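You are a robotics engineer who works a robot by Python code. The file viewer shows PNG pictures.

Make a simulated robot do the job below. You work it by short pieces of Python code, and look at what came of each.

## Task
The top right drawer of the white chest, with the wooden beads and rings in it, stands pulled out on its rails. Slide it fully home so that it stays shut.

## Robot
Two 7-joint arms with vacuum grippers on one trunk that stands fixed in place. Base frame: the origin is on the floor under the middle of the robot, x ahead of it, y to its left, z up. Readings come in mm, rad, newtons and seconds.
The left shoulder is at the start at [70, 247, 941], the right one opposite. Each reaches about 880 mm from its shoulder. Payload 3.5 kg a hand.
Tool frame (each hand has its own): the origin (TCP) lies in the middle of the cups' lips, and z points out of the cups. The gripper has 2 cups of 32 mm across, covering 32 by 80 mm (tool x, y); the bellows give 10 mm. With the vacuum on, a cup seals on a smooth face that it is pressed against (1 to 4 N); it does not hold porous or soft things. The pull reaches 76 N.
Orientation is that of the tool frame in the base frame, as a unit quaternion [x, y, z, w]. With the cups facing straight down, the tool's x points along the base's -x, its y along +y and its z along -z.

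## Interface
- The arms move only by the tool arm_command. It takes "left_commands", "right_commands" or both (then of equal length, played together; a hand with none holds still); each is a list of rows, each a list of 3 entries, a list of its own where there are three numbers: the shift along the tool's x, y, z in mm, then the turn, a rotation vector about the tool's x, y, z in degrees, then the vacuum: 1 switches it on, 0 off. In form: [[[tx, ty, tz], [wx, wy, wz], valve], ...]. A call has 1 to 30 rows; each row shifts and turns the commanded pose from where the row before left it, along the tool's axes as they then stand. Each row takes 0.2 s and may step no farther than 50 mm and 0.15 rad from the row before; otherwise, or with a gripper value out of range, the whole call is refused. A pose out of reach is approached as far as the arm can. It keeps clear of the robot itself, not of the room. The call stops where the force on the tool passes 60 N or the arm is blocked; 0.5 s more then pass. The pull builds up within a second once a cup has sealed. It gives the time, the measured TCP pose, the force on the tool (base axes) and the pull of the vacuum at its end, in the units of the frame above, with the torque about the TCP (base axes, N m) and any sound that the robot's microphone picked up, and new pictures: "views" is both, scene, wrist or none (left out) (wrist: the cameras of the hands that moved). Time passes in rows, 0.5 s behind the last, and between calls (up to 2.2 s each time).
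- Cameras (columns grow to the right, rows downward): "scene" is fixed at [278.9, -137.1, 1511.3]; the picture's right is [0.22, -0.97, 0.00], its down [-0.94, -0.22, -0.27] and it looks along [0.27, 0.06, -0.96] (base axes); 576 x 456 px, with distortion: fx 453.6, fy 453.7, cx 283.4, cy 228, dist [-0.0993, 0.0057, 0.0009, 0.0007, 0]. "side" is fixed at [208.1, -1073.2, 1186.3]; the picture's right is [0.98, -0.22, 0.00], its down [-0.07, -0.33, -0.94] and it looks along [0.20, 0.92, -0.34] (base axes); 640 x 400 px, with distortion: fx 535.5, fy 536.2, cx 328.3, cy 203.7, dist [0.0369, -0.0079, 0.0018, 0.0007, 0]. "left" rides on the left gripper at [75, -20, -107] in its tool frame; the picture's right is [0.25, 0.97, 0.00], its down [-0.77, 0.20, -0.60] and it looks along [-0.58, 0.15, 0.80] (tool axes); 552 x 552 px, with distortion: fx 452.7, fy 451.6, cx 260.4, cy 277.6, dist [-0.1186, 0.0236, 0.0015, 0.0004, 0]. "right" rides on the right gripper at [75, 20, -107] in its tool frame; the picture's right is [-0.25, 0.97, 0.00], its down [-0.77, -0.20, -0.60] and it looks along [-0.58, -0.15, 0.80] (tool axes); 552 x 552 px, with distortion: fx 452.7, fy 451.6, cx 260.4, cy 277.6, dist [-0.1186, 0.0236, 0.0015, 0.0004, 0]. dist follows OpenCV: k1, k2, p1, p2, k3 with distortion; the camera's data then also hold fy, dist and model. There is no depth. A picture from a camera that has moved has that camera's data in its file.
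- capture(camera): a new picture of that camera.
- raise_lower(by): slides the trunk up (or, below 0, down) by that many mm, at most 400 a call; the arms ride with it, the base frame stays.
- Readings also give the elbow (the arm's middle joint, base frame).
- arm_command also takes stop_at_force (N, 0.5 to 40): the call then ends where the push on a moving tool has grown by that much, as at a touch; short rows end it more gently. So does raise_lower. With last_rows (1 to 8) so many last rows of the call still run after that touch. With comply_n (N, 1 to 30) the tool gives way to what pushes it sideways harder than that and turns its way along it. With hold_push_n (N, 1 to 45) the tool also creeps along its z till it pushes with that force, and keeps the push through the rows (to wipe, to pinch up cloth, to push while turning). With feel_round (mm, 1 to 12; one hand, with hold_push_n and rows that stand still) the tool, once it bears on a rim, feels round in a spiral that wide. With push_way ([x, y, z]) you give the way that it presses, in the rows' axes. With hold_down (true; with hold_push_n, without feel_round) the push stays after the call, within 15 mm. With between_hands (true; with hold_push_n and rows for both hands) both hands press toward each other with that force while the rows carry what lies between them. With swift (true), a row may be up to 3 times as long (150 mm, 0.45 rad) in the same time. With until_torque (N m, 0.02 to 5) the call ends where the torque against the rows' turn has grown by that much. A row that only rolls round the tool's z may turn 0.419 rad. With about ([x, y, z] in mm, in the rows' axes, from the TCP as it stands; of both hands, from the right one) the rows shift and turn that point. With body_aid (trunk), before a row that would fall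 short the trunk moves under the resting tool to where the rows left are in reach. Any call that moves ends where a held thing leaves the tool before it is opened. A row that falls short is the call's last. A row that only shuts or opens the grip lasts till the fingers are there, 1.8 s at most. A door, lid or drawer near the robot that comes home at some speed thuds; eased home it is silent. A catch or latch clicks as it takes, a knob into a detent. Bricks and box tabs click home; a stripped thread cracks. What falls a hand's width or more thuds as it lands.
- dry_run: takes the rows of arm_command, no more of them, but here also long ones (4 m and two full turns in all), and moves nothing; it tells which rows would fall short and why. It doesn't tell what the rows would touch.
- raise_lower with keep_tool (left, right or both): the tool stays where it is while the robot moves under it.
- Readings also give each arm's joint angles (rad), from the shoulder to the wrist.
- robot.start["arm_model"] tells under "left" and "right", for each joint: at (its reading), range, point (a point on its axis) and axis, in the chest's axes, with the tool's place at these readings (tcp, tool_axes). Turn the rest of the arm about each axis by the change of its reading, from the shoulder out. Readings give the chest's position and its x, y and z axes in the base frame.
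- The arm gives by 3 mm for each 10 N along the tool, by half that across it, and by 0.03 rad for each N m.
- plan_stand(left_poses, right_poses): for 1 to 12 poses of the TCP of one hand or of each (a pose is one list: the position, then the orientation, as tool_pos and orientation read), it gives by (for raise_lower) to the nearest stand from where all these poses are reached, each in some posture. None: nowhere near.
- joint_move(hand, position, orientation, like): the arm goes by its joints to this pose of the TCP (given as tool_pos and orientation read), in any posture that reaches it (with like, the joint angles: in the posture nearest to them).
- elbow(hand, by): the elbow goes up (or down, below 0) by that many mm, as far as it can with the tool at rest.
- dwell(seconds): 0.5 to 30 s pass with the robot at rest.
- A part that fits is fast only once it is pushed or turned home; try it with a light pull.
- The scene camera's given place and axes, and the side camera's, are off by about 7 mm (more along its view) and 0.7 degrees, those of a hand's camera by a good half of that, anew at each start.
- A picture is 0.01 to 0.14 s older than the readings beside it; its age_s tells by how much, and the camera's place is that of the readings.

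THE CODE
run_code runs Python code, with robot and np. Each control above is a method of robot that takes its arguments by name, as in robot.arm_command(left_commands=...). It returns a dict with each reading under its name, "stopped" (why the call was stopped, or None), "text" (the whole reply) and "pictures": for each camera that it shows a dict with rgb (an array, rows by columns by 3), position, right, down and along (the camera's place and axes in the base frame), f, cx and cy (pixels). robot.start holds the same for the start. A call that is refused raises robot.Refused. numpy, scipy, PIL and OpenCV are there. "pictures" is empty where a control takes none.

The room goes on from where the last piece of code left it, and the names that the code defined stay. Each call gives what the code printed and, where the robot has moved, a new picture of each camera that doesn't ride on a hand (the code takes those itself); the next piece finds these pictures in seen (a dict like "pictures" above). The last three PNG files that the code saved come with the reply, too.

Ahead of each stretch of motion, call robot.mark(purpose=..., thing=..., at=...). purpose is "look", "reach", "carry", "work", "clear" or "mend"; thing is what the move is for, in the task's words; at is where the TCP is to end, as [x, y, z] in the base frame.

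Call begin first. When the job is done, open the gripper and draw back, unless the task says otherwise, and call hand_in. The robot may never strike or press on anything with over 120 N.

Request:
begin()

```text
The code runs in /workdir/runs/start0.
time: 0.0
left_tool_pos: [562.5, 192.6, 880.5]
left_orientation: [0.0, 1.0, 0.0, -0.001]
left_wrist_force: [0.4, 0.1, 0.0]
left_wrist_torque: [-0.01, -0.03, 0.04]
left_pull: 0.0
left_joint angles: [2.616, 0.017, 0.208, 1.662, 0.204, -0.956, 0.003]
left_elbow: [272.6, 246.4, 1236.3]
right_tool_pos: [530.7, -348.8, 805.8]
right_orientation: [0.0, 1.0, -0.001, 0.001]
right_wrist_force: [-0.6, 0.5, 0.6]
right_wrist_torque: [0.03, 0.02, -0.05]
right_pull: 0.1
right_joint angles: [2.571, 0.326, 0.086, 1.803, 0.431, -0.717, -0.4]
right_elbow: [276.5, -358.5, 1210.2]
trunk travel left (down, up): [-437.0, 403.0]
chest position: [0.0, -0.5, 940.2]
chest axes: [[1.0, -0.0002, -0.0002], [0.0002, 1.0, 0.0001], [0.0002, -0.0001, 1.0]]
at 0 s; pictures: scene, side
```

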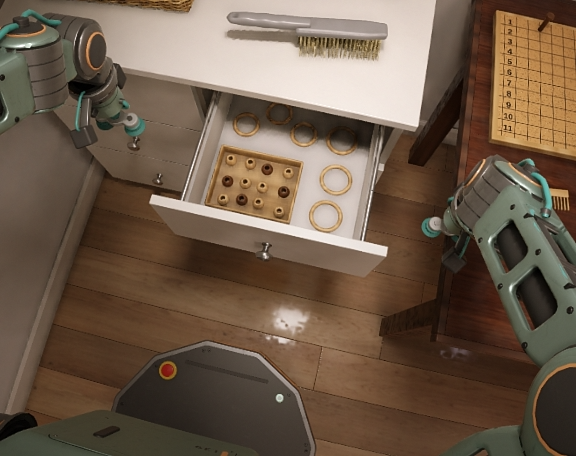

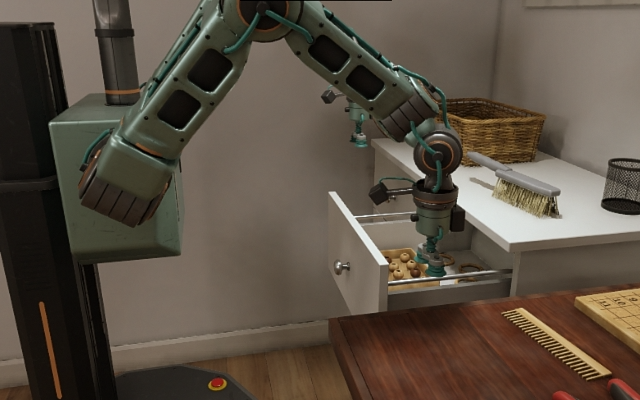

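```python
from PIL import Image
import cv2
print(robot.start.keys())
P={}
for c in ['scene','side','left','right']:
    r=robot.capture(camera=c)
    p=r['pictures'][c]; P[c]=p
    print(c,{k:v for k,v in p.items() if k!='rgb'})
Image.fromarray(P['scene']['rgb']).resize((576*3,456*3),Image.BICUBIC).save('scene.png')
Image.fromarray(P['side']['rgb']).resize((640*3,400*3),Image.BICUBIC).save('side.png')
Image.fromarray(np.hstack([P['left']['rgb'],P['right']['rgb']])).resize((552*3,int(552*1.5)),Image.BICUBIC).save('wr.png')
print(robot.start['arm_model'])
```

```text
dict_keys(['stopped', 'text', 'time', 'left_tool_pos', 'left_orientation', 'left_wrist_force', 'left_wrist_torque', 'left_pull', 'left_joint angles', 'left_elbow', 'right_tool_pos', 'right_orientation', 'right_wrist_force', 'right_wrist_torque', 'right_pull', 'right_joint angles', 'right_elbow', 'trunk travel left (down, up)', 'chest position', 'chest axes', 'pictures', 'arm_model'])
scene {'position': array([ 278.9, -137.1, 1511.3]), 'right': array([ 0.2249, -0.9744,  0.    ]), 'down': array([-0.9374, -0.2164, -0.2729]), 'along': array([ 0.266 ,  0.0614, -0.962 ]), 'f': 453.6, 'cx': 283.4, 'cy': 228.0, 'fy': 453.7, 'dist': array([-0.0993,  0.0057,  0.0009,  0.0007,  0.    ]), 'model': 'radial', 'age_s': 0.13}
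side {'position': array([  208.1, -1073.2,  1186.3]), 'right': array([ 0.9765, -0.2156,  0.    ]), 'down': array([-0.0734, -0.3323, -0.9403]), 'along': array([ 0.2028,  0.9182, -0.3403]), 'f': 535.5, 'cx': 328.3, 'cy': 203.7, 'fy': 536.2, 'dist': array([ 0.0369, -0.0079,  0.0018,  0.0007,  0.    ]), 'model': 'radial', 'age_s': 0.112}
left {'position': array([487.2, 172.9, 988.4]), 'right': array([-2.521e-01,  9.677e-01, -1.000e-04]), 'down': array([0.7714, 0.201 , 0.6037]), 'along': array([ 0.5842,  0.1521, -0.7972]), 'f': 452.7, 'cx': 260.4, 'cy': 277.6, 'fy': 451.6, 'dist': array([-0.1186,  0.0236,  0.0015,  0.0004,  0.    ]), 'model': 'radial', 'age_s': 0.122}
right {'position': array([ 455.5, -328. ,  912.2]), 'right': array([ 2.538e-01,  9.673e-01, -8.000e-04]), 'down': array([ 0.7713, -0.2019,  0.6037]), 'along': array([ 0.5838, -0.1538, -0.7973]), 'f': 452.7, 'cx': 260.4, 'cy': 277.6, 'fy': 451.6, 'dist': array([-0.1186,  0.0236,  0.0015,  0.0004,  0.    ]), 'model': 'radial', 'age_s': 0.104}
{'left': {'at': [2.6166, 0.01676, 0.207, 1.6619, 0.2049, -0.95661, 0.00314], 'range': [[-1.15192, 2.96706], [-0.40143, 2.56563], [-2.56563, 2.56563], [0.03491, 2.51327], [-1.46608, 1.46608], [-2.00713, 2.00713], [-3.00197, 3.00197]], 'point': [[69.9, 174.3, 0.1], [69.9, 246.8, 0.1], [123.5, 248.6, 92.8], [275.2, 246.4, 294.0], [497.8, 193.6, 175.0], [561.3, 193.3, 130.3], [561.3, 193.3, 75.3]], 'axis': [[0.0, -1.0, 0.0001], [-0.8654, 0.0, 0.501], [-0.5009, -0.0169, -0.8653], [0.1696, 0.9785, -0.1173], [0.5761, -0.0019, 0.8174], [-0.0033, -1.0, 0.0001], [-0.0002, 0.0001, 1.0]], 'slides': [False, False, False, False, False, False, False], 'tcp': [561.4, 193.3, -59.7], 'tool_axes': [[-1.0, 0.0002, -0.0002], [0.0002, 1.0, -0.0001], [0.0002, -0.0001, -1.0]]}, 'right': {'at': [2.57052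, 0.32673, 0.08482, 1.80223, 0.43092, -0.71716, -0.40055], 'range': [[-1.15192, 2.96706], [-0.40143, 2.56563], [-2.56563, 2.56563], [0.03491, 2.51327], [-1.46608, 1.46608], [-2.00713, 2.00713], [-3.00197, 3.00197]], 'point': [[69.9, -174.1, 0.1], [69.9, -246.6, 0.1], [124.7, -281.0, 85.5], [279.2, -358.8, 268.8], [483.3, -329.1, 113.9], [530.3, -349.0, 55.4], [530.3, -349.0, 0.4]], 'axis': [[0.0, -1.0, 0.0001], [0.8414, 0.0, -0.5404], [0.5118, -0.3209, 0.7969], [0.1015, 0.9437, 0.3148], [-0.6939, 0.2939, -0.6574], [-0.3901, -0.9208, 0.0], [0.0002, -0.0001, -1.0]], 'slides': [False, False, False, False, False, False, False], 'tcp': [530.4, -349.0, -134.6], 'tool_axes': [[-1.0, 0.0002, -0.0002], [0.0002, 1.0, -0.0001], [0.0002, -0.0001, -1.0]]}}
at 0 s; pictures: scene.png, side.png, wr.png
```

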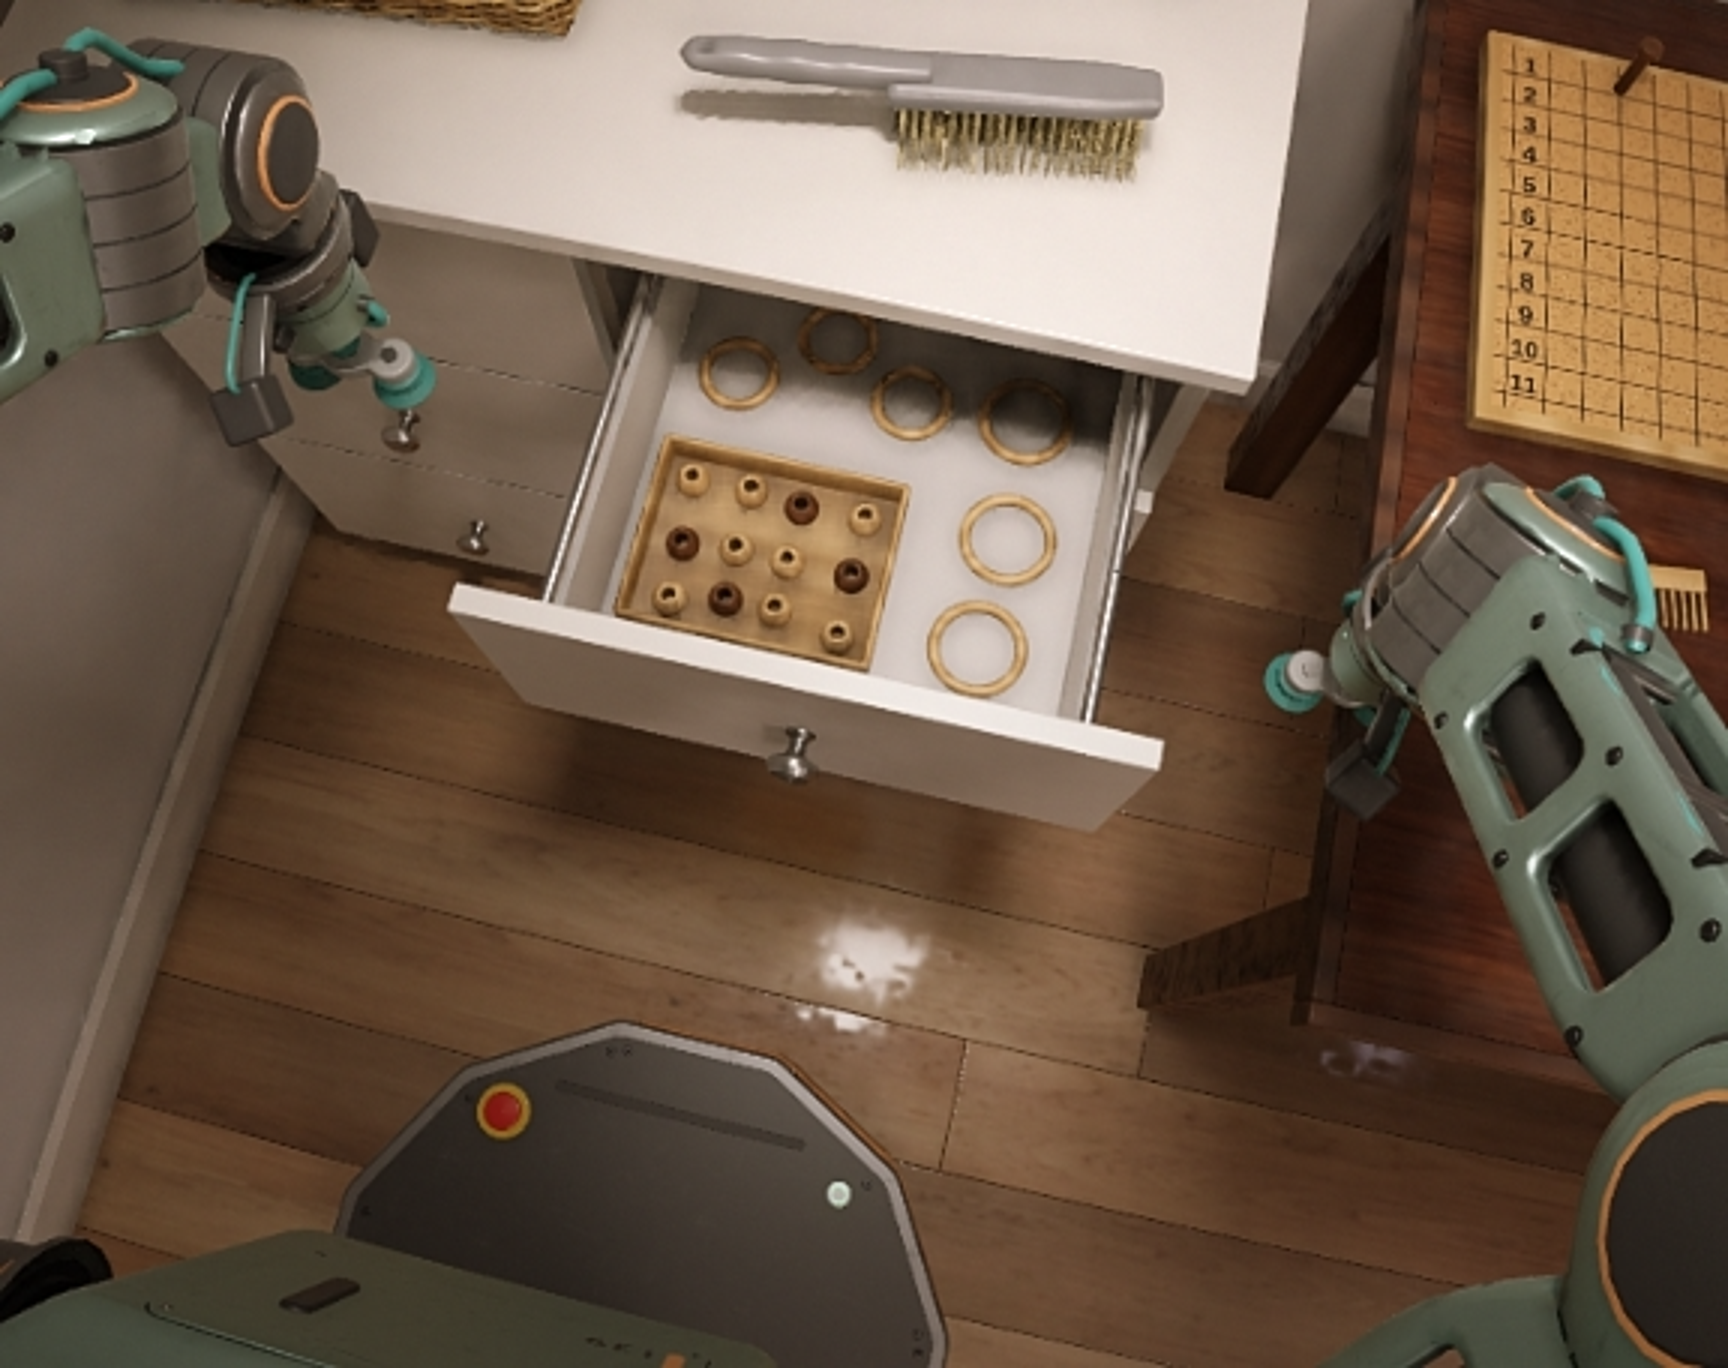

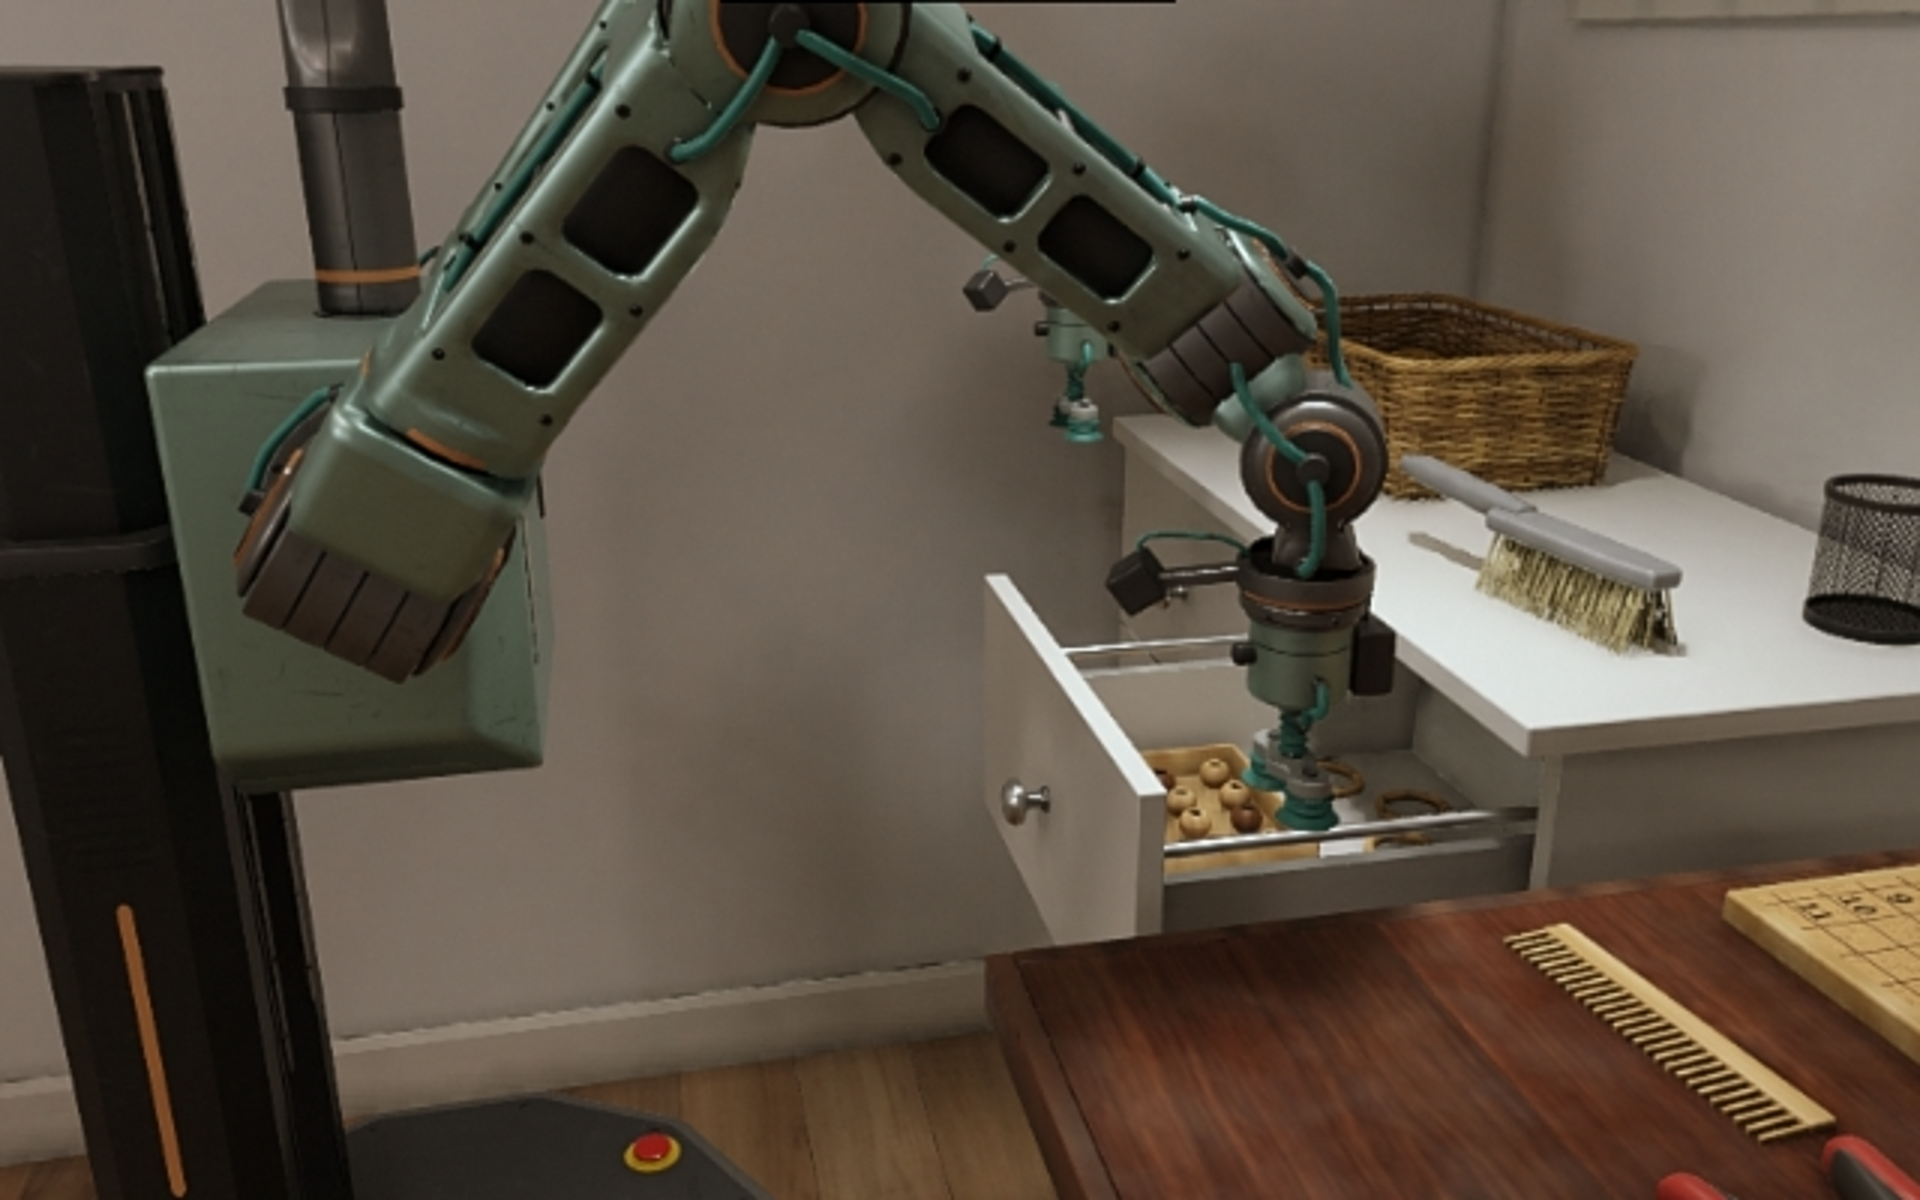

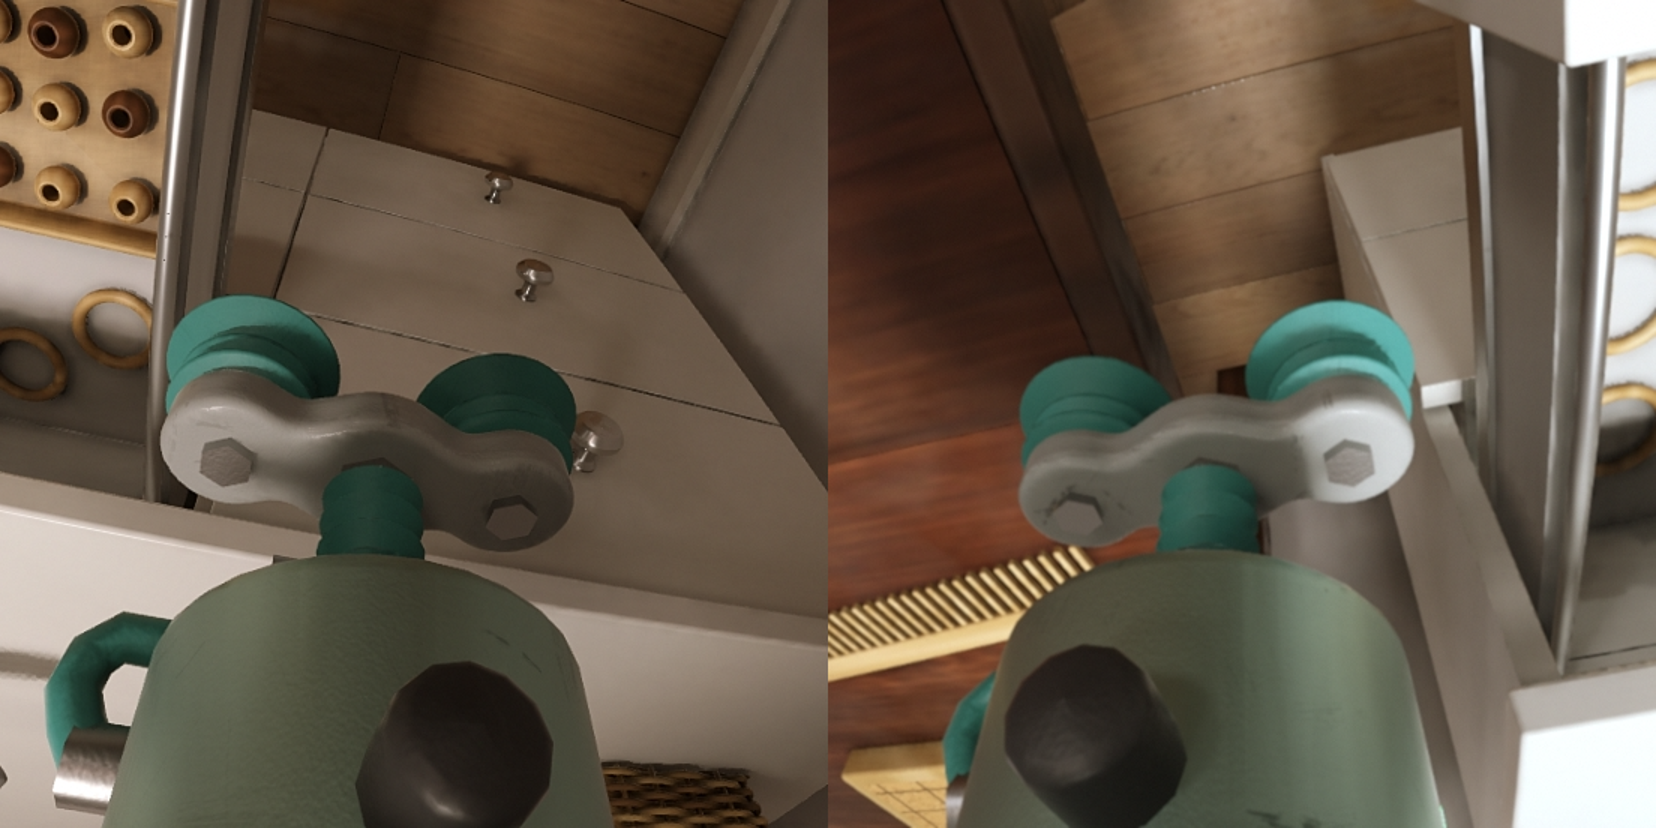

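```python
def ray(p,u,v):
    K=np.array([[p['f'],0,p['cx']],[0,p['fy'],p['cy']],[0,0,1]])
    x,y=cv2.undistortPointsIter(np.array([[[u,v]]],float),K,np.array(p['dist']),None,None,(3,100,1e-9))[0,0]
    d=x*p['right']+y*p['down']+p['along']
    return np.array(p['position']),d/np.linalg.norm(d)
def proj(p,X):
    K=np.array([[p['f'],0,p['cx']],[0,p['fy'],p['cy']],[0,0,1]])
    X=np.atleast_2d(X)-p['position']
    c=np.stack([X@p['right'],X@p['down'],X@p['along']],1)
    return cv2.projectPoints(c,np.zeros(3),np.zeros(3),K,np.array(p['dist']))[0][:,0]
def tri(rs):
    A=np.zeros((3,3));b=np.zeros(3)
    for o,d in rs:
        M=np.eye(3)-np.outer(d,d);A+=M;b+=M@o
    X=np.linalg.solve(A,b)
    return X,[np.linalg.norm(np.cross(X-o,d)) for o,d in rs]
def s3(u,v,k=3): return ((u+.5)/k-.5,(v+.5)/k-.5)
def atz(r,z): o,d=r; return o+d*(z-o[2])/d[2]
def atx(r,x): o,d=r; return o+d*(x-o[0])/d[0]
np.set_printoptions(precision=3,suppress=True)
pts={'FLo':((449,607),(985,576)),'FLi':((456,584),(1004,574)),'FRo':((1160,768),(1141,796)),'FRi':((1164,743),(1166,793)),'knob':((793,765),(1015,802)),'knobbase':((800,737),(1046,799)),'topcorner':((1253,381),(1530,731)),'table':((1296,1020),(986,957)),'brushend':((684,52),(1403,462)),'Lcup':((404,380),(1083,437)),'Rcup':((1294,683),(1268,778))}
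for k,(a,b) in pts.items():
    print(k,*tri([ray(P['scene'],*s3(*a)),ray(P['side'],*s3(*b))]))
def crop(p,x0,y0,x1,y1,k,name):
    Image.fromarray(p['rgb'][y0:y1,x0:x1]).resize(((x1-x0)*k,(y1-y0)*k),Image.BICUBIC).save(name)
crop(P['scene'],135,70,435,290,6,'a.png')
crop(P['side'],310,160,550,330,7,'b.png')
crop(P['right'],276,0,552,552,3,'c.png')
```

```text
FLo [478.242 150.937 764.316] [np.float64(0.52930441811911), np.float64(0.5293044181189956)]
FLi [493.534 151.053 764.725] [np.float64(0.25701491439753105), np.float64(0.25701491439768104)]
FRo [ 477.15  -269.531  767.612] [np.float64(0.7626308715918556), np.float64(0.7626308715916874)]
FRi [ 492.13  -269.396  767.802] [np.float64(1.0398712171371864), np.float64(1.0398712171371411)]
knob [453.515 -58.755 663.283] [np.float64(0.11279082235397726), np.float64(0.1127908223539917)]
knobbase [474.462 -59.046 663.094] [np.float64(2.1389292261317197), np.float64(2.1389292261317703)]
topcorner [ 715.188 -281.968  791.924] [np.float64(0.12522329602979204), np.float64(0.12522329602962154)]
table [ 360.507 -374.344  739.603] [np.float64(1.9525941408060001), np.float64(1.952594140806057)]
brushend [812.162  88.546 859.176] [np.float64(2.966553687387934), np.float64(2.966553687387754)]
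Lcup [566.006 173.469 871.354] [np.float64(0.6299438427687379), np.float64(0.6299438427690114)]
Rcup [ 530.824 -327.911  801.463] [np.float64(0.09837922411703165), np.float64(0.09837922411691855)]
at 0 s; pictures: a.png, b.png, c.png
```

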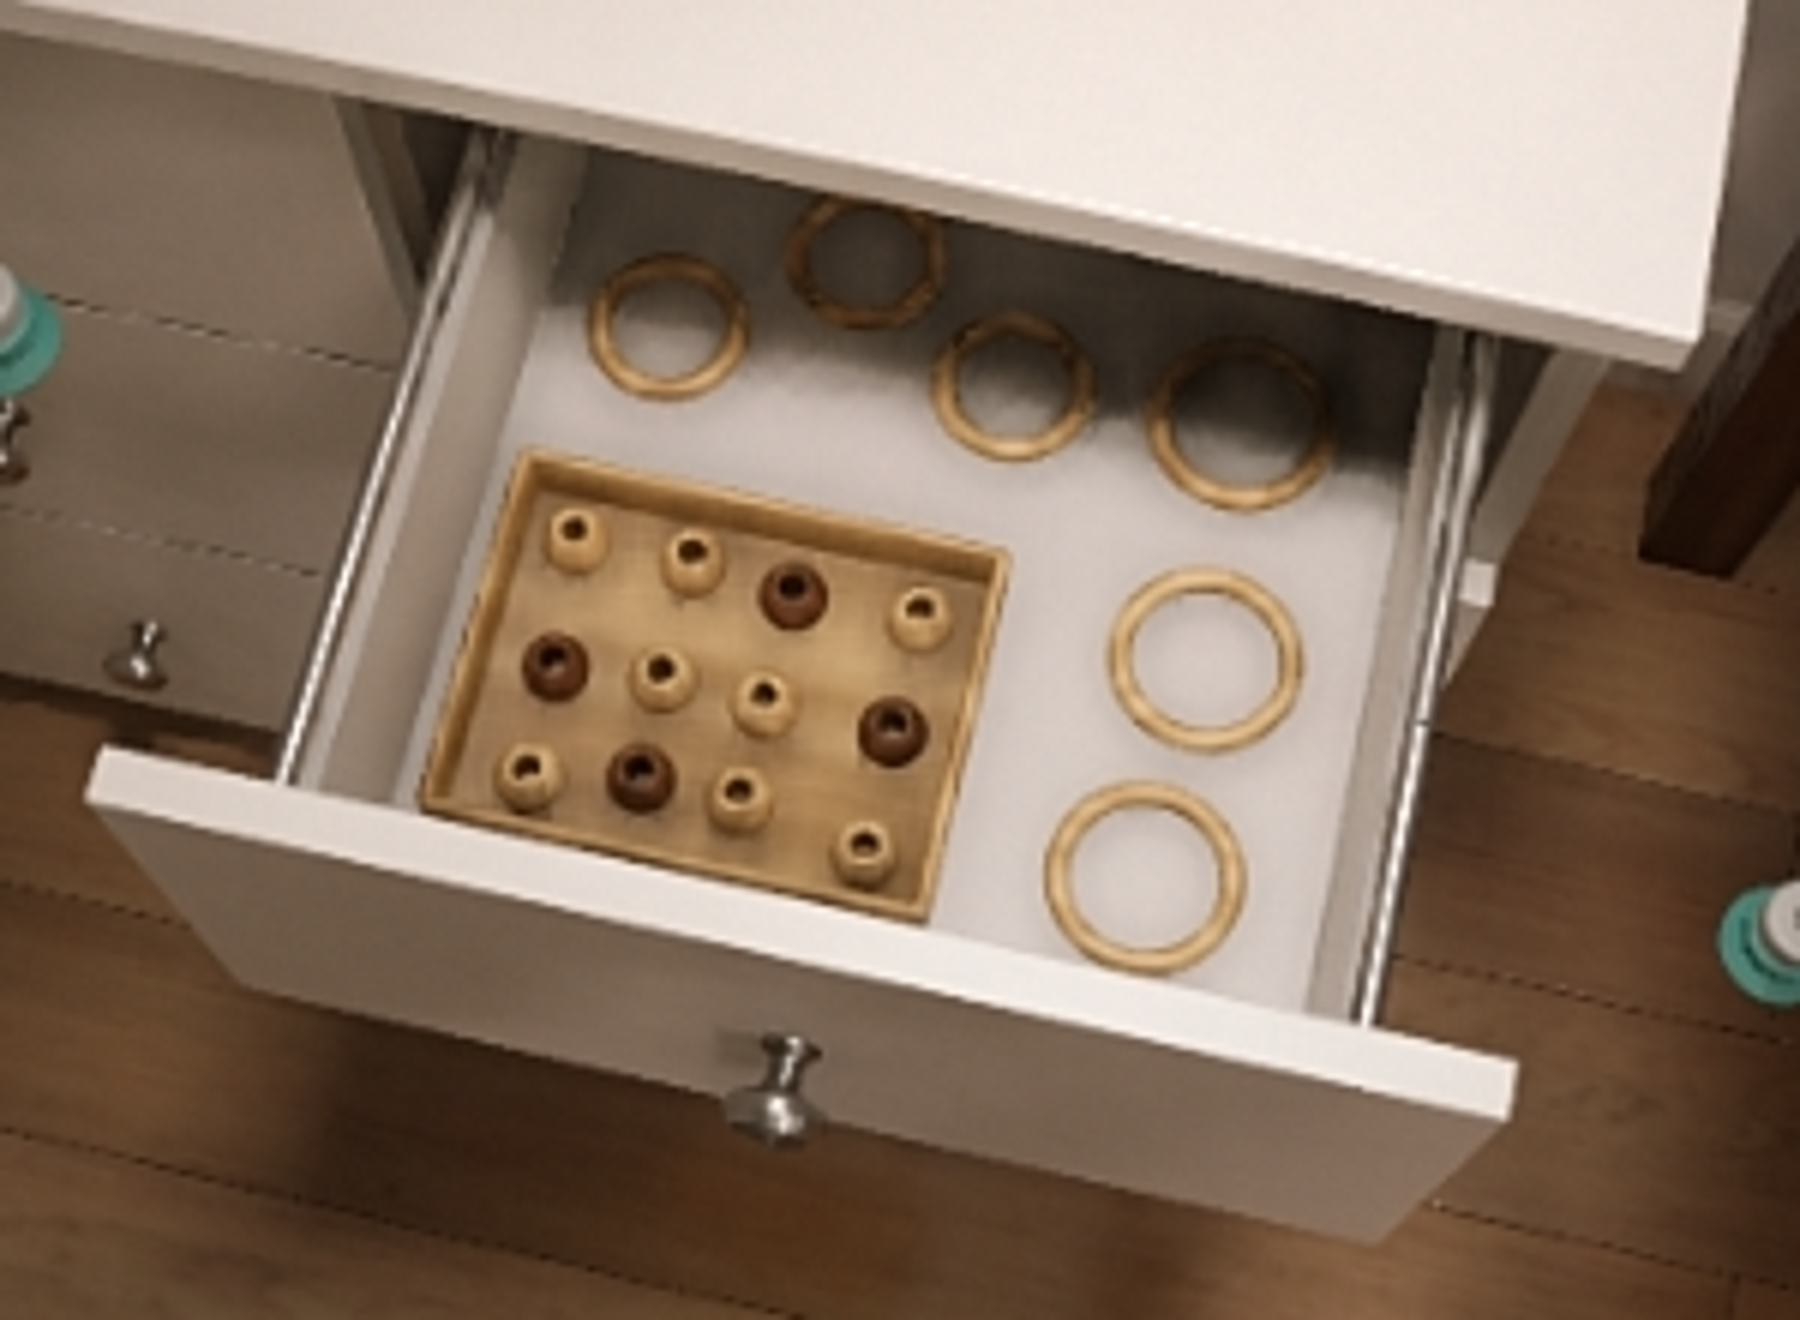

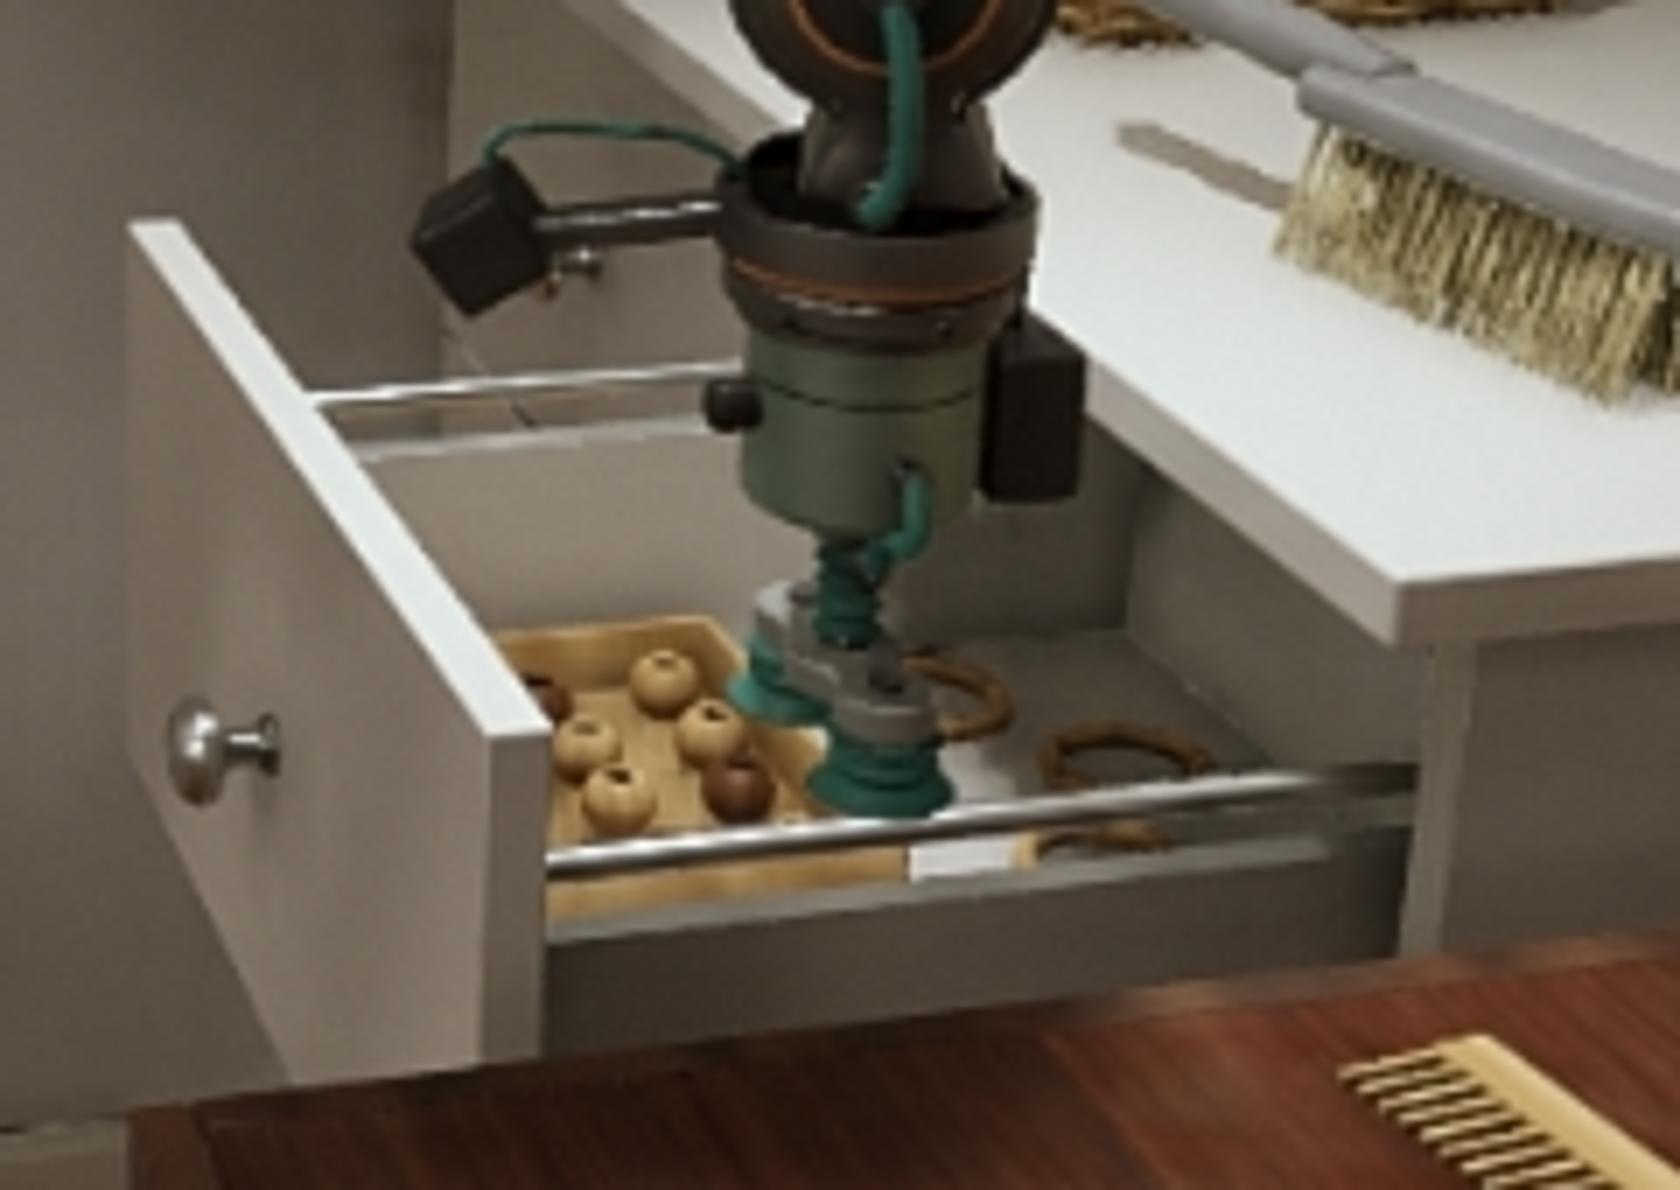

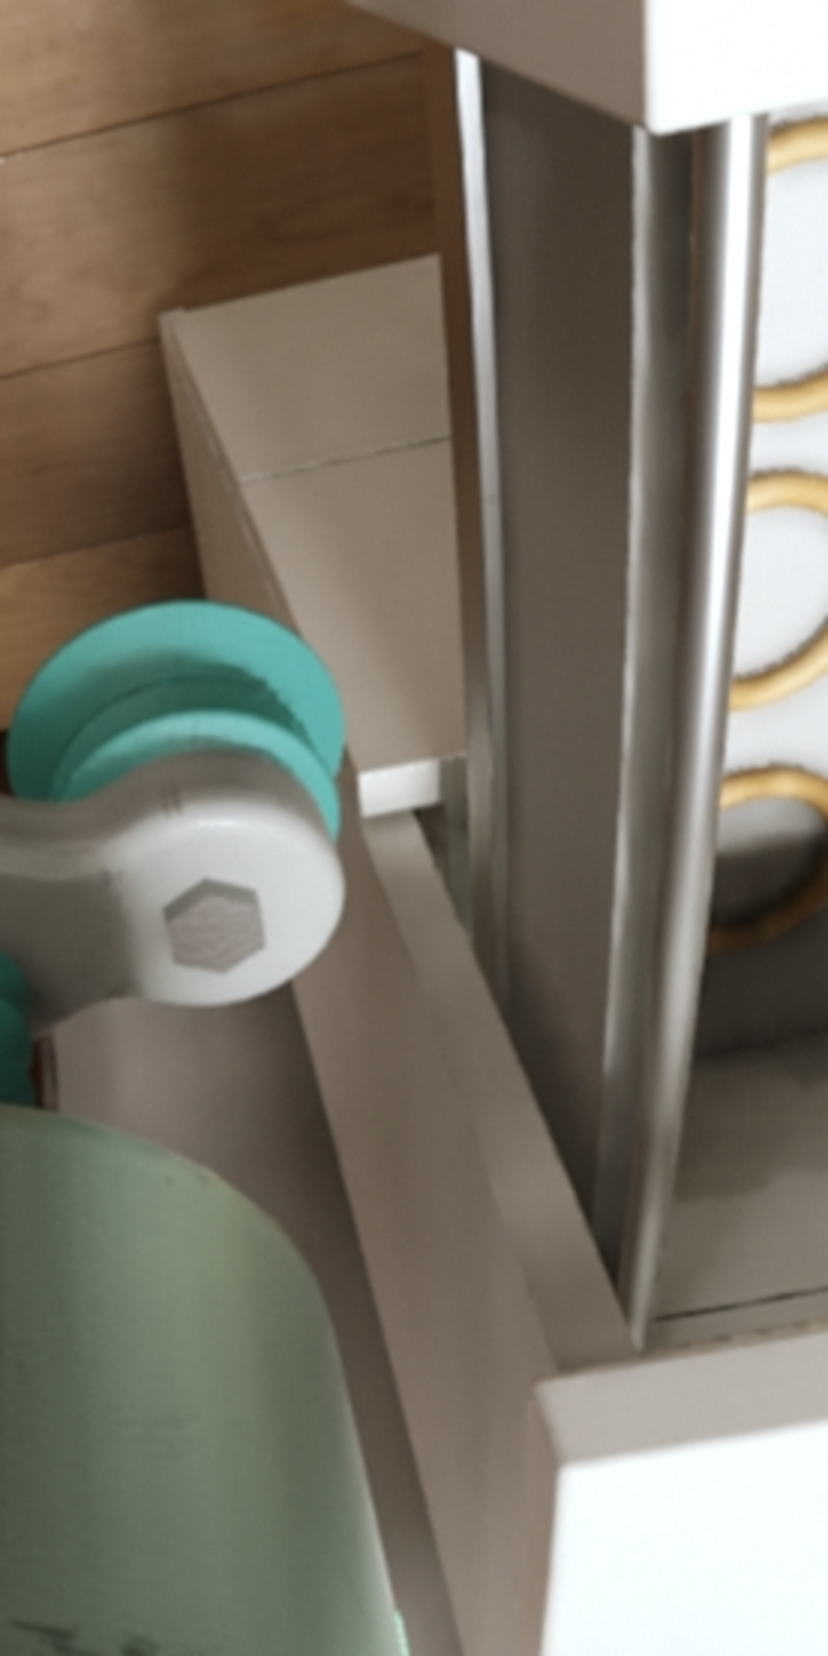

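```python
from scipy.spatial.transform import Rotation as R, Slerp
# surroundings
print('wall foot',atz(ray(P['scene'],*s3(318,520)),0),atz(ray(P['scene'],*s3(80,1230)),0))
print('front bottom',atx(ray(P['scene'],*s3(526,703)),477.5),atx(ray(P['scene'],*s3(1094,831)),477.5))
print('top edge',atz(ray(P['scene'],*s3(380,205)),792),atz(ray(P['scene'],*s3(1253,381)),792))
print('mid left knob',*tri([ray(P['scene'],*s3(400,437)),ray(P['left'],*s3(534,272,1.5))]))
print('low left knob',*tri([ray(P['scene'],*s3(472,543)),ray(P['left'],*s3(499,181,1.5))]))
print('top left knob',*tri([ray(P['side'],*s3(1163,594)),ray(P['left'],*s3(597,432,1.5))]))
def aty(r,y): o,d=r; return o+d*(y-o[1])/d[1]
print('carcass edge',aty(ray(P['side'],310+1476/7-.5,160+650/7-.5),-270))
print('FRi wrist',*tri([ray(P['scene'],*s3(1164,743)),ray(P['right'],276+648/3-.5,132/3-.5)]))
print('top corner wrist',*tri([ray(P['scene'],*s3(1253,381)),ray(P['right'],276+560/3-.5,1467/3-.5)]))
print('chest box',aty(ray(P['side'],*s3(541,763)),-150),aty(ray(P['side'],*s3(541,763)),-120))

def rows_from(p0,R0,poses,valve=0):
    rows=[];p=np.array(p0,float);Rr=R0
    for q,Q in poses:
        rows.append([Rr.inv().apply(np.array(q)-p).tolist(),np.degrees((Rr.inv()*Q).as_rotvec()).tolist(),valve])
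        p=np.array(q,float);Rr=Q
    return rows
def bez(cp,t):
    cp=[np.array(c,float) for c in cp]
    while len(cp)>1: cp=[(1-t)*a+t*b for a,b in zip(cp[:-1],cp[1:])]
    return cp[0]
Rf=R.from_matrix(np.array([[0,0,-1],[0,1,0],[1,0,0]]).T)
print(Rf.as_quat())
def ease(n,a=0.25):
    t=(np.arange(n)+.5)/n
    v=np.minimum(1,np.minimum(t,1-t)/a); s=np.cumsum(v); return s/s[-1]
S=robot.start
for h,cp in [('left',[[420,150,880],[400,15,800],[400,15,710],[445,15,710]]),('right',[[430,-320,880],[400,-135,850],[400,-135,710],[445,-135,710]])]:
    p0=S[h+'_tool_pos'];R0=R.from_quat(S[h+'_orientation'])
    sl=Slerp([0,1],R.concatenate([R0,Rf]))
    poses=[(bez([p0]+cp,t),sl(t)) for t in ease(18)]
    e=np.array(cp[-1],float)
    poses+=[(e+[i*37,0,0],Rf) for i in range(1,9)]
    r=robot.dry_run(**{h+'_commands':rows_from(p0,R0,poses)})
    print(h,r)
```

```text
wall foot [754.468 639.563   0.   ] [-91.215 638.555   0.   ]
front bottom [477.5   154.436 550.013] [ 477.5   -269.001  552.609]
top edge [717.05  268.404 792.   ] [ 715.    -281.908  792.   ]
mid left knob [678.775 337.225 504.73 ] [np.float64(1.7869855917567121), np.float64(1.786985591756827)]
low left knob [682.647 344.124 258.94 ] [np.float64(0.9100936736750094), np.float64(0.910093673674698)]
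top left knob [706.493 363.24  659.38 ] [np.float64(0.776353655469046), np.float64(0.7763536554691551)]
carcass edge [ 746.931 -270.     765.69 ]
FRi wrist [ 490.714 -268.304  772.638] [np.float64(0.9899732166610188), np.float64(0.9899732166610613)]
top corner wrist [ 714.24  -280.974  792.411] [np.float64(0.9062465501457392), np.float64(0.9062465501460365)]
chest box [ 136.207 -150.     768.834] [ 133.87  -120.     755.268]
[0.    0.707 0.    0.707]
left {'stopped': None, 'text': "left hand would fall short: row 11, 12, 13, 14, 15, 16, 17 (row 11: the arm would meet the robot's body; short by 21.0 mm and 0.122 rad; another posture of the arm reaches the last pose; with body_aid the robot looks for a place from which the rows are in reach)", 'left hand would fall short': "row 11, 12, 13, 14, 15, 16, 17 (row 11: the arm would meet the robot's body; short by 21.0 mm and 0.122 rad; another posture of the arm reaches the last pose; with body_aid the robot looks for a place from which the rows are in reach)", 'pictures': {}}
right {'stopped': None, 'text': 'right hand would fall short: row 8, 9, 10, 11, 12, 13, 14, 15, 16, 17 (row 8: joint 1, 4 at its end (1 is at the shoulder); short by 29.0 mm and 0.122 rad; another posture of the arm reaches the last pose; with body_aid the robot looks for a place from which the rows are in reach)', 'right hand would fall short': 'row 8, 9, 10, 11, 12, 13, 14, 15, 16, 17 (row 8: joint 1, 4 at its end (1 is at the shoulder); short by 29.0 mm and 0.122 rad; another posture of the arm reaches the last pose; with body_aid the robot looks for a place from which the rows are in reach)', 'pictures': {}}
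at 0 s; pictures: scene, side
```

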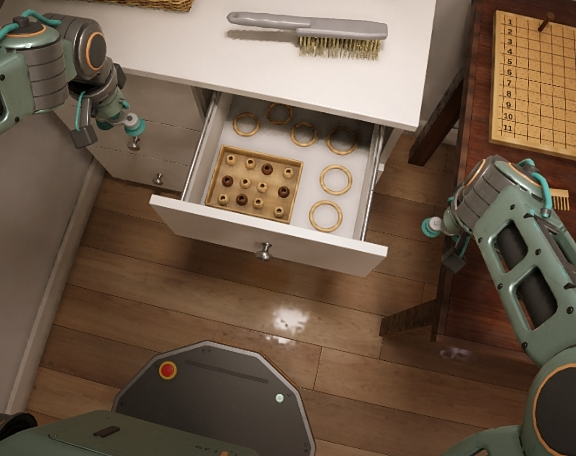

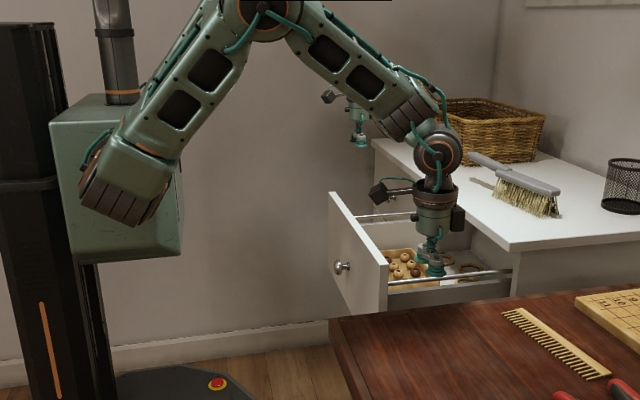

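```python
def toolpts(sign=-1):
    pts=[]
    for a in np.linspace(0,2*np.pi,16,endpoint=False):
        c,s=np.cos(a),np.sin(a)
        for y in(-24,24):
            for z in (0,-28): pts.append([16*c,y+16*s,z])
        for z,r in((-45,30),(-85,32),(-95,40),(-130,40),(-190,55)): pts.append([r*c,r*s,z])
    for x in(-50,):
        for y in(-20,20):
            for z in(-45,-95): pts.append([x,y,z])
    for dx in(-22,25):
        for dy in(-22,22):
            for dz in(-30,15): pts.append([75+dx,sign*20+dy,-107+dz])
    return np.array(pts)
TP=toolpts()
def dbox(X,lo,hi): return np.linalg.norm(np.maximum(0,np.maximum(np.array(lo)-X,X-np.array(hi))),axis=1).min()
boxes={'drawer':([475,-272,548],[750,156,775]),'knob':([443,-77,645],[477,-41,688]),'top':([712,-285,768],[1200,600,800])}
def clear(poses):
    return {k:np.round([dbox(q+Q.apply(TP),*b) for q,Q in poses]).astype(int).tolist() for k,b in boxes.items()}
p0=np.array(S['left_tool_pos']);R0=R.from_quat(S['left_orientation'])
sl=Slerp([0,1],R.concatenate([R0,Rf]))
def mk(cp,n=16):
    return [(bez([p0]+cp,t),sl(min(1,t))) for t in ease(n,0.22)]
for y,z in[(15,700),(30,670),(50,690),(80,690)]:
    cp=[[450,150,860],[420,y+10,z+60],[455,y,z]]
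    poses=mk(cp)
    e=np.array(cp[-1],float)
    c=clear(poses)
    poses+=[(e+[i*36,0,0],Rf) for i in range(1,9)]
    rows=rows_from(p0,R0,poses)
    r=robot.dry_run(left_commands=rows)
    print(y,z,r['text'],c['drawer'],min(c['knob']),max(np.linalg.norm(w[1]) for w in rows),max(np.linalg.norm(w[0]) for w in rows[:16]))
```

```text
15 700 left hand would fall short: row 10, 11, 12, 13, 14, 15 (row 10: the arm would meet the robot's body; short by 12.0 mm and 0.07 rad; another posture of the arm reaches the last pose; with body_aid the robot looks for a place from which the rows are in reach) [105, 101, 94, 83, 69, 55, 44, 37, 30, 26, 27, 28, 26, 23, 21, 20] 18 7.183047150211022 27.6092818048297
30 670 left hand would fall short: row 10, 11, 12, 13, 14, 15 (row 10: the arm would meet the robot's body; short by 17.0 mm and 0.087 rad; another posture of the arm reaches the last pose; with body_aid the robot looks for a place from which the rows are in reach) [105, 101, 93, 80, 64, 47, 35, 26, 20, 24, 27, 28, 26, 23, 21, 20] 31 7.183047150211022 27.96164478358334
50 690 left hand would fall short: row 9, 10, 11, 12, 13, 14, 15 (row 9: the arm would meet the robot's body; short by 20.0 mm and 0.105 rad; another posture of the arm reaches the last pose; with body_aid the robot looks for a place from which the rows are in reach) [105, 101, 94, 82, 67, 52, 41, 33, 27, 24, 27, 28, 26, 23, 21, 20] 51 7.183047150211022 26.805067436946892
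80 690 left hand would fall short: row 9, 10, 11, 12, 13, 14, 15 (row 9: joint 4 at its end (1 is at the shoulder); short by 20.0 mm and 0.105 rad; another posture of the arm reaches the last pose; with body_aid the robot looks for a place from which the rows are in reach) [105, 101, 94, 82, 67, 52, 41, 33, 27, 24, 27, 28, 26, 23, 21, 20] 81 7.183047150211022 26.03198785802558
at 0 s; pictures: scene, side
```

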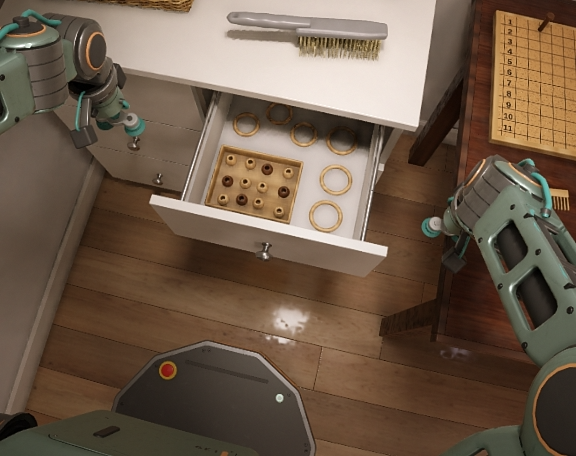

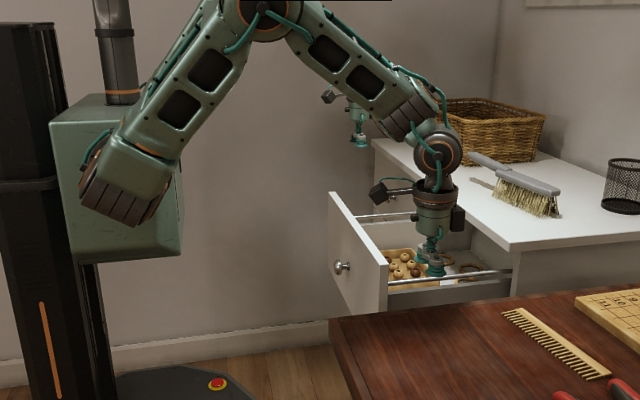

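```python
AM=S['arm_model']['left']
def fk(q,am=AM):
    Rr=R.identity();t=np.zeros(3);pts=[]
    for i in range(7):
        a=np.array(am['axis'][i]);p=np.array(am['point'][i])
        pts.append(Rr.apply(p)+t)
        Ri=R.from_rotvec(a/np.linalg.norm(a)*(q[i]-am['at'][i]))
        t=Rr.apply(p-Ri.apply(p))+t;Rr=Rr*Ri
    pts.append(Rr.apply(am['tcp'])+t)
    return np.array(pts)+S['chest position'],Rr*R.from_matrix(np.array(am['tool_axes']).T)
for q5 in(-1.2,-.6,0,.6,1.2):
    q=np.array(AM['at']);q[3]=2.513;q[4]=q5
    pp,_=fk(q);print(q5,np.linalg.norm(pp[5]-pp[1]))
sh=np.array([70,247,940.])
def wd(poses): return np.round([np.linalg.norm(q+Q.apply([0,0,-190])-sh) for q,Q in poses]).astype(int).tolist()
print(wd(mk([[450,150,860],[420,25,760],[455,15,700]])))
def mk2(cp,pw,n=20):
    return [(bez([p0]+cp,t),sl(t**pw)) for t in ease(n,0.22)]
for y,z,pw in[(20,665,1.3),(20,665,1.6),(20,640,1.3),(20,640,1.6),(20,665,2)]:
    cp=[[440,170,890],[420,y+20,z+70],[435,y,z],[455,y,z]]
    poses=mk2(cp,pw)
    e=np.array(cp[-1],float)
    c=clear(poses);w=wd(poses)
    poses+=[(e+[i*36,0,0],Rf) for i in range(1,9)]
    rows=rows_from(p0,R0,poses)
    r=robot.dry_run(left_commands=rows)
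    print(y,z,pw,r['text'],'\n ',c['drawer'],min(c['knob']),max(np.linalg.norm(w[1]) for w in rows),max(np.linalg.norm(w[0]) for w in rows[:20]),'\n ',w)
```

```text
-1.2 276.26759195659054
-0.6 274.35946673433506
0 273.63532767799603
0.6 274.35730582006363
1.2 276.264049625088
[506, 485, 452, 409, 370, 336, 310, 294, 287, 291, 305, 325, 350, 370, 382, 387]
20 665 1.3 left hand would fall short: row 13, 14, 15, 16, 17, 18 (row 13: the arm would meet the robot's body; short by 19.0 mm and 0.122 rad; another posture of the arm reaches the last pose; with body_aid the robot looks for a place from which the rows are in reach) 
  [106, 106, 103, 97, 83, 67, 52, 36, 23, 22, 26, 28, 29, 28, 27, 25, 23, 21, 20, 20] 21 7.139602464273844 29.21286510283726 
  [509, 497, 477, 449, 415, 384, 357, 335, 319, 310, 308, 312, 322, 336, 353, 371, 387, 398, 404, 406]
20 665 1.6 left hand would fall short: row 14, 15, 16, 17, 18, 19 (row 14: the arm can't take that pose from this posture; short by 16.0 mm and 0.14 rad; another posture of the arm reaches the last pose; with body_aid the robot looks for a place from which the rows are in reach) 
  [106, 106, 104, 97, 84, 68, 52, 35, 21, 21, 25, 27, 28, 27, 26, 24, 22, 21, 20, 20] 21 8.374142653840732 29.212865102837256 
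  [509, 499, 481, 457, 427, 400, 375, 353, 337, 325, 319, 319, 324, 335, 349, 367, 384, 396, 404, 406]
20 640 1.3 left hand would fall short: row 13, 14, 15, 16, 17, 18 (row 13: the arm would meet the robot's body; short by 20.0 mm and 0.122 rad; another posture of the arm reaches the last pose; with body_aid the robot looks for a place from which the rows are in reach) 
  [106, 106, 103, 95, 79, 61, 43, 25, 17, 22, 26, 28, 29, 28, 27, 25, 23, 21, 20, 20] 22 7.139602464273844 31.31099883070207 
  [509, 497, 477, 448, 414, 382, 355, 333, 319, 312, 312, 319, 332, 348, 367, 387, 403, 415, 421, 424]
20 640 1.6 left hand would fall short: row 14, 15, 16, 17, 18, 19 (row 14: joint 2, 5 at its end (1 is at the shoulder); short by 17.0 mm and 0.14 rad; another posture of the arm reaches the last pose; with body_aid the robot looks for a place from which the rows are in reach) 
  [106, 106, 103, 96, 80, 62, 43, 24, 16, 21, 25, 27, 28, 27, 26, 24, 22, 21, 20, 20] 22 8.374142653840732 31.31099883070207 
  [509, 499, 481, 457, 426, 398, 373, 352, 336, 326, 323, 325, 333, 346, 363, 383, 400, 413, 421, 424]
20 665 2 left hand would fall short: row 14, 15, 16, 17, 18, 19, 20, 21, 22, 23, 24, 25, 26 (row 14: the arm would meet the robot's body; short by 5.0 mm and 0.052 rad; another posture of the arm reaches the last pose; with body_aid the robot looks for a place from which the rows are in reach) 
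  [106, 106, 104, 98, 85, 69, 52, 34, 19, 20, 24, 26, 26, 26, 25, 23, 22, 21, 20, 20] 21 9.81744620307032 29.212865102837256 
  [509, 500, 484, 462, 437, 413, 391, 372, 356, 343, 334, 330, 330, 335, 346, 363, 380, 394, 403, 406]
at 0 s; pictures: scene, side
```

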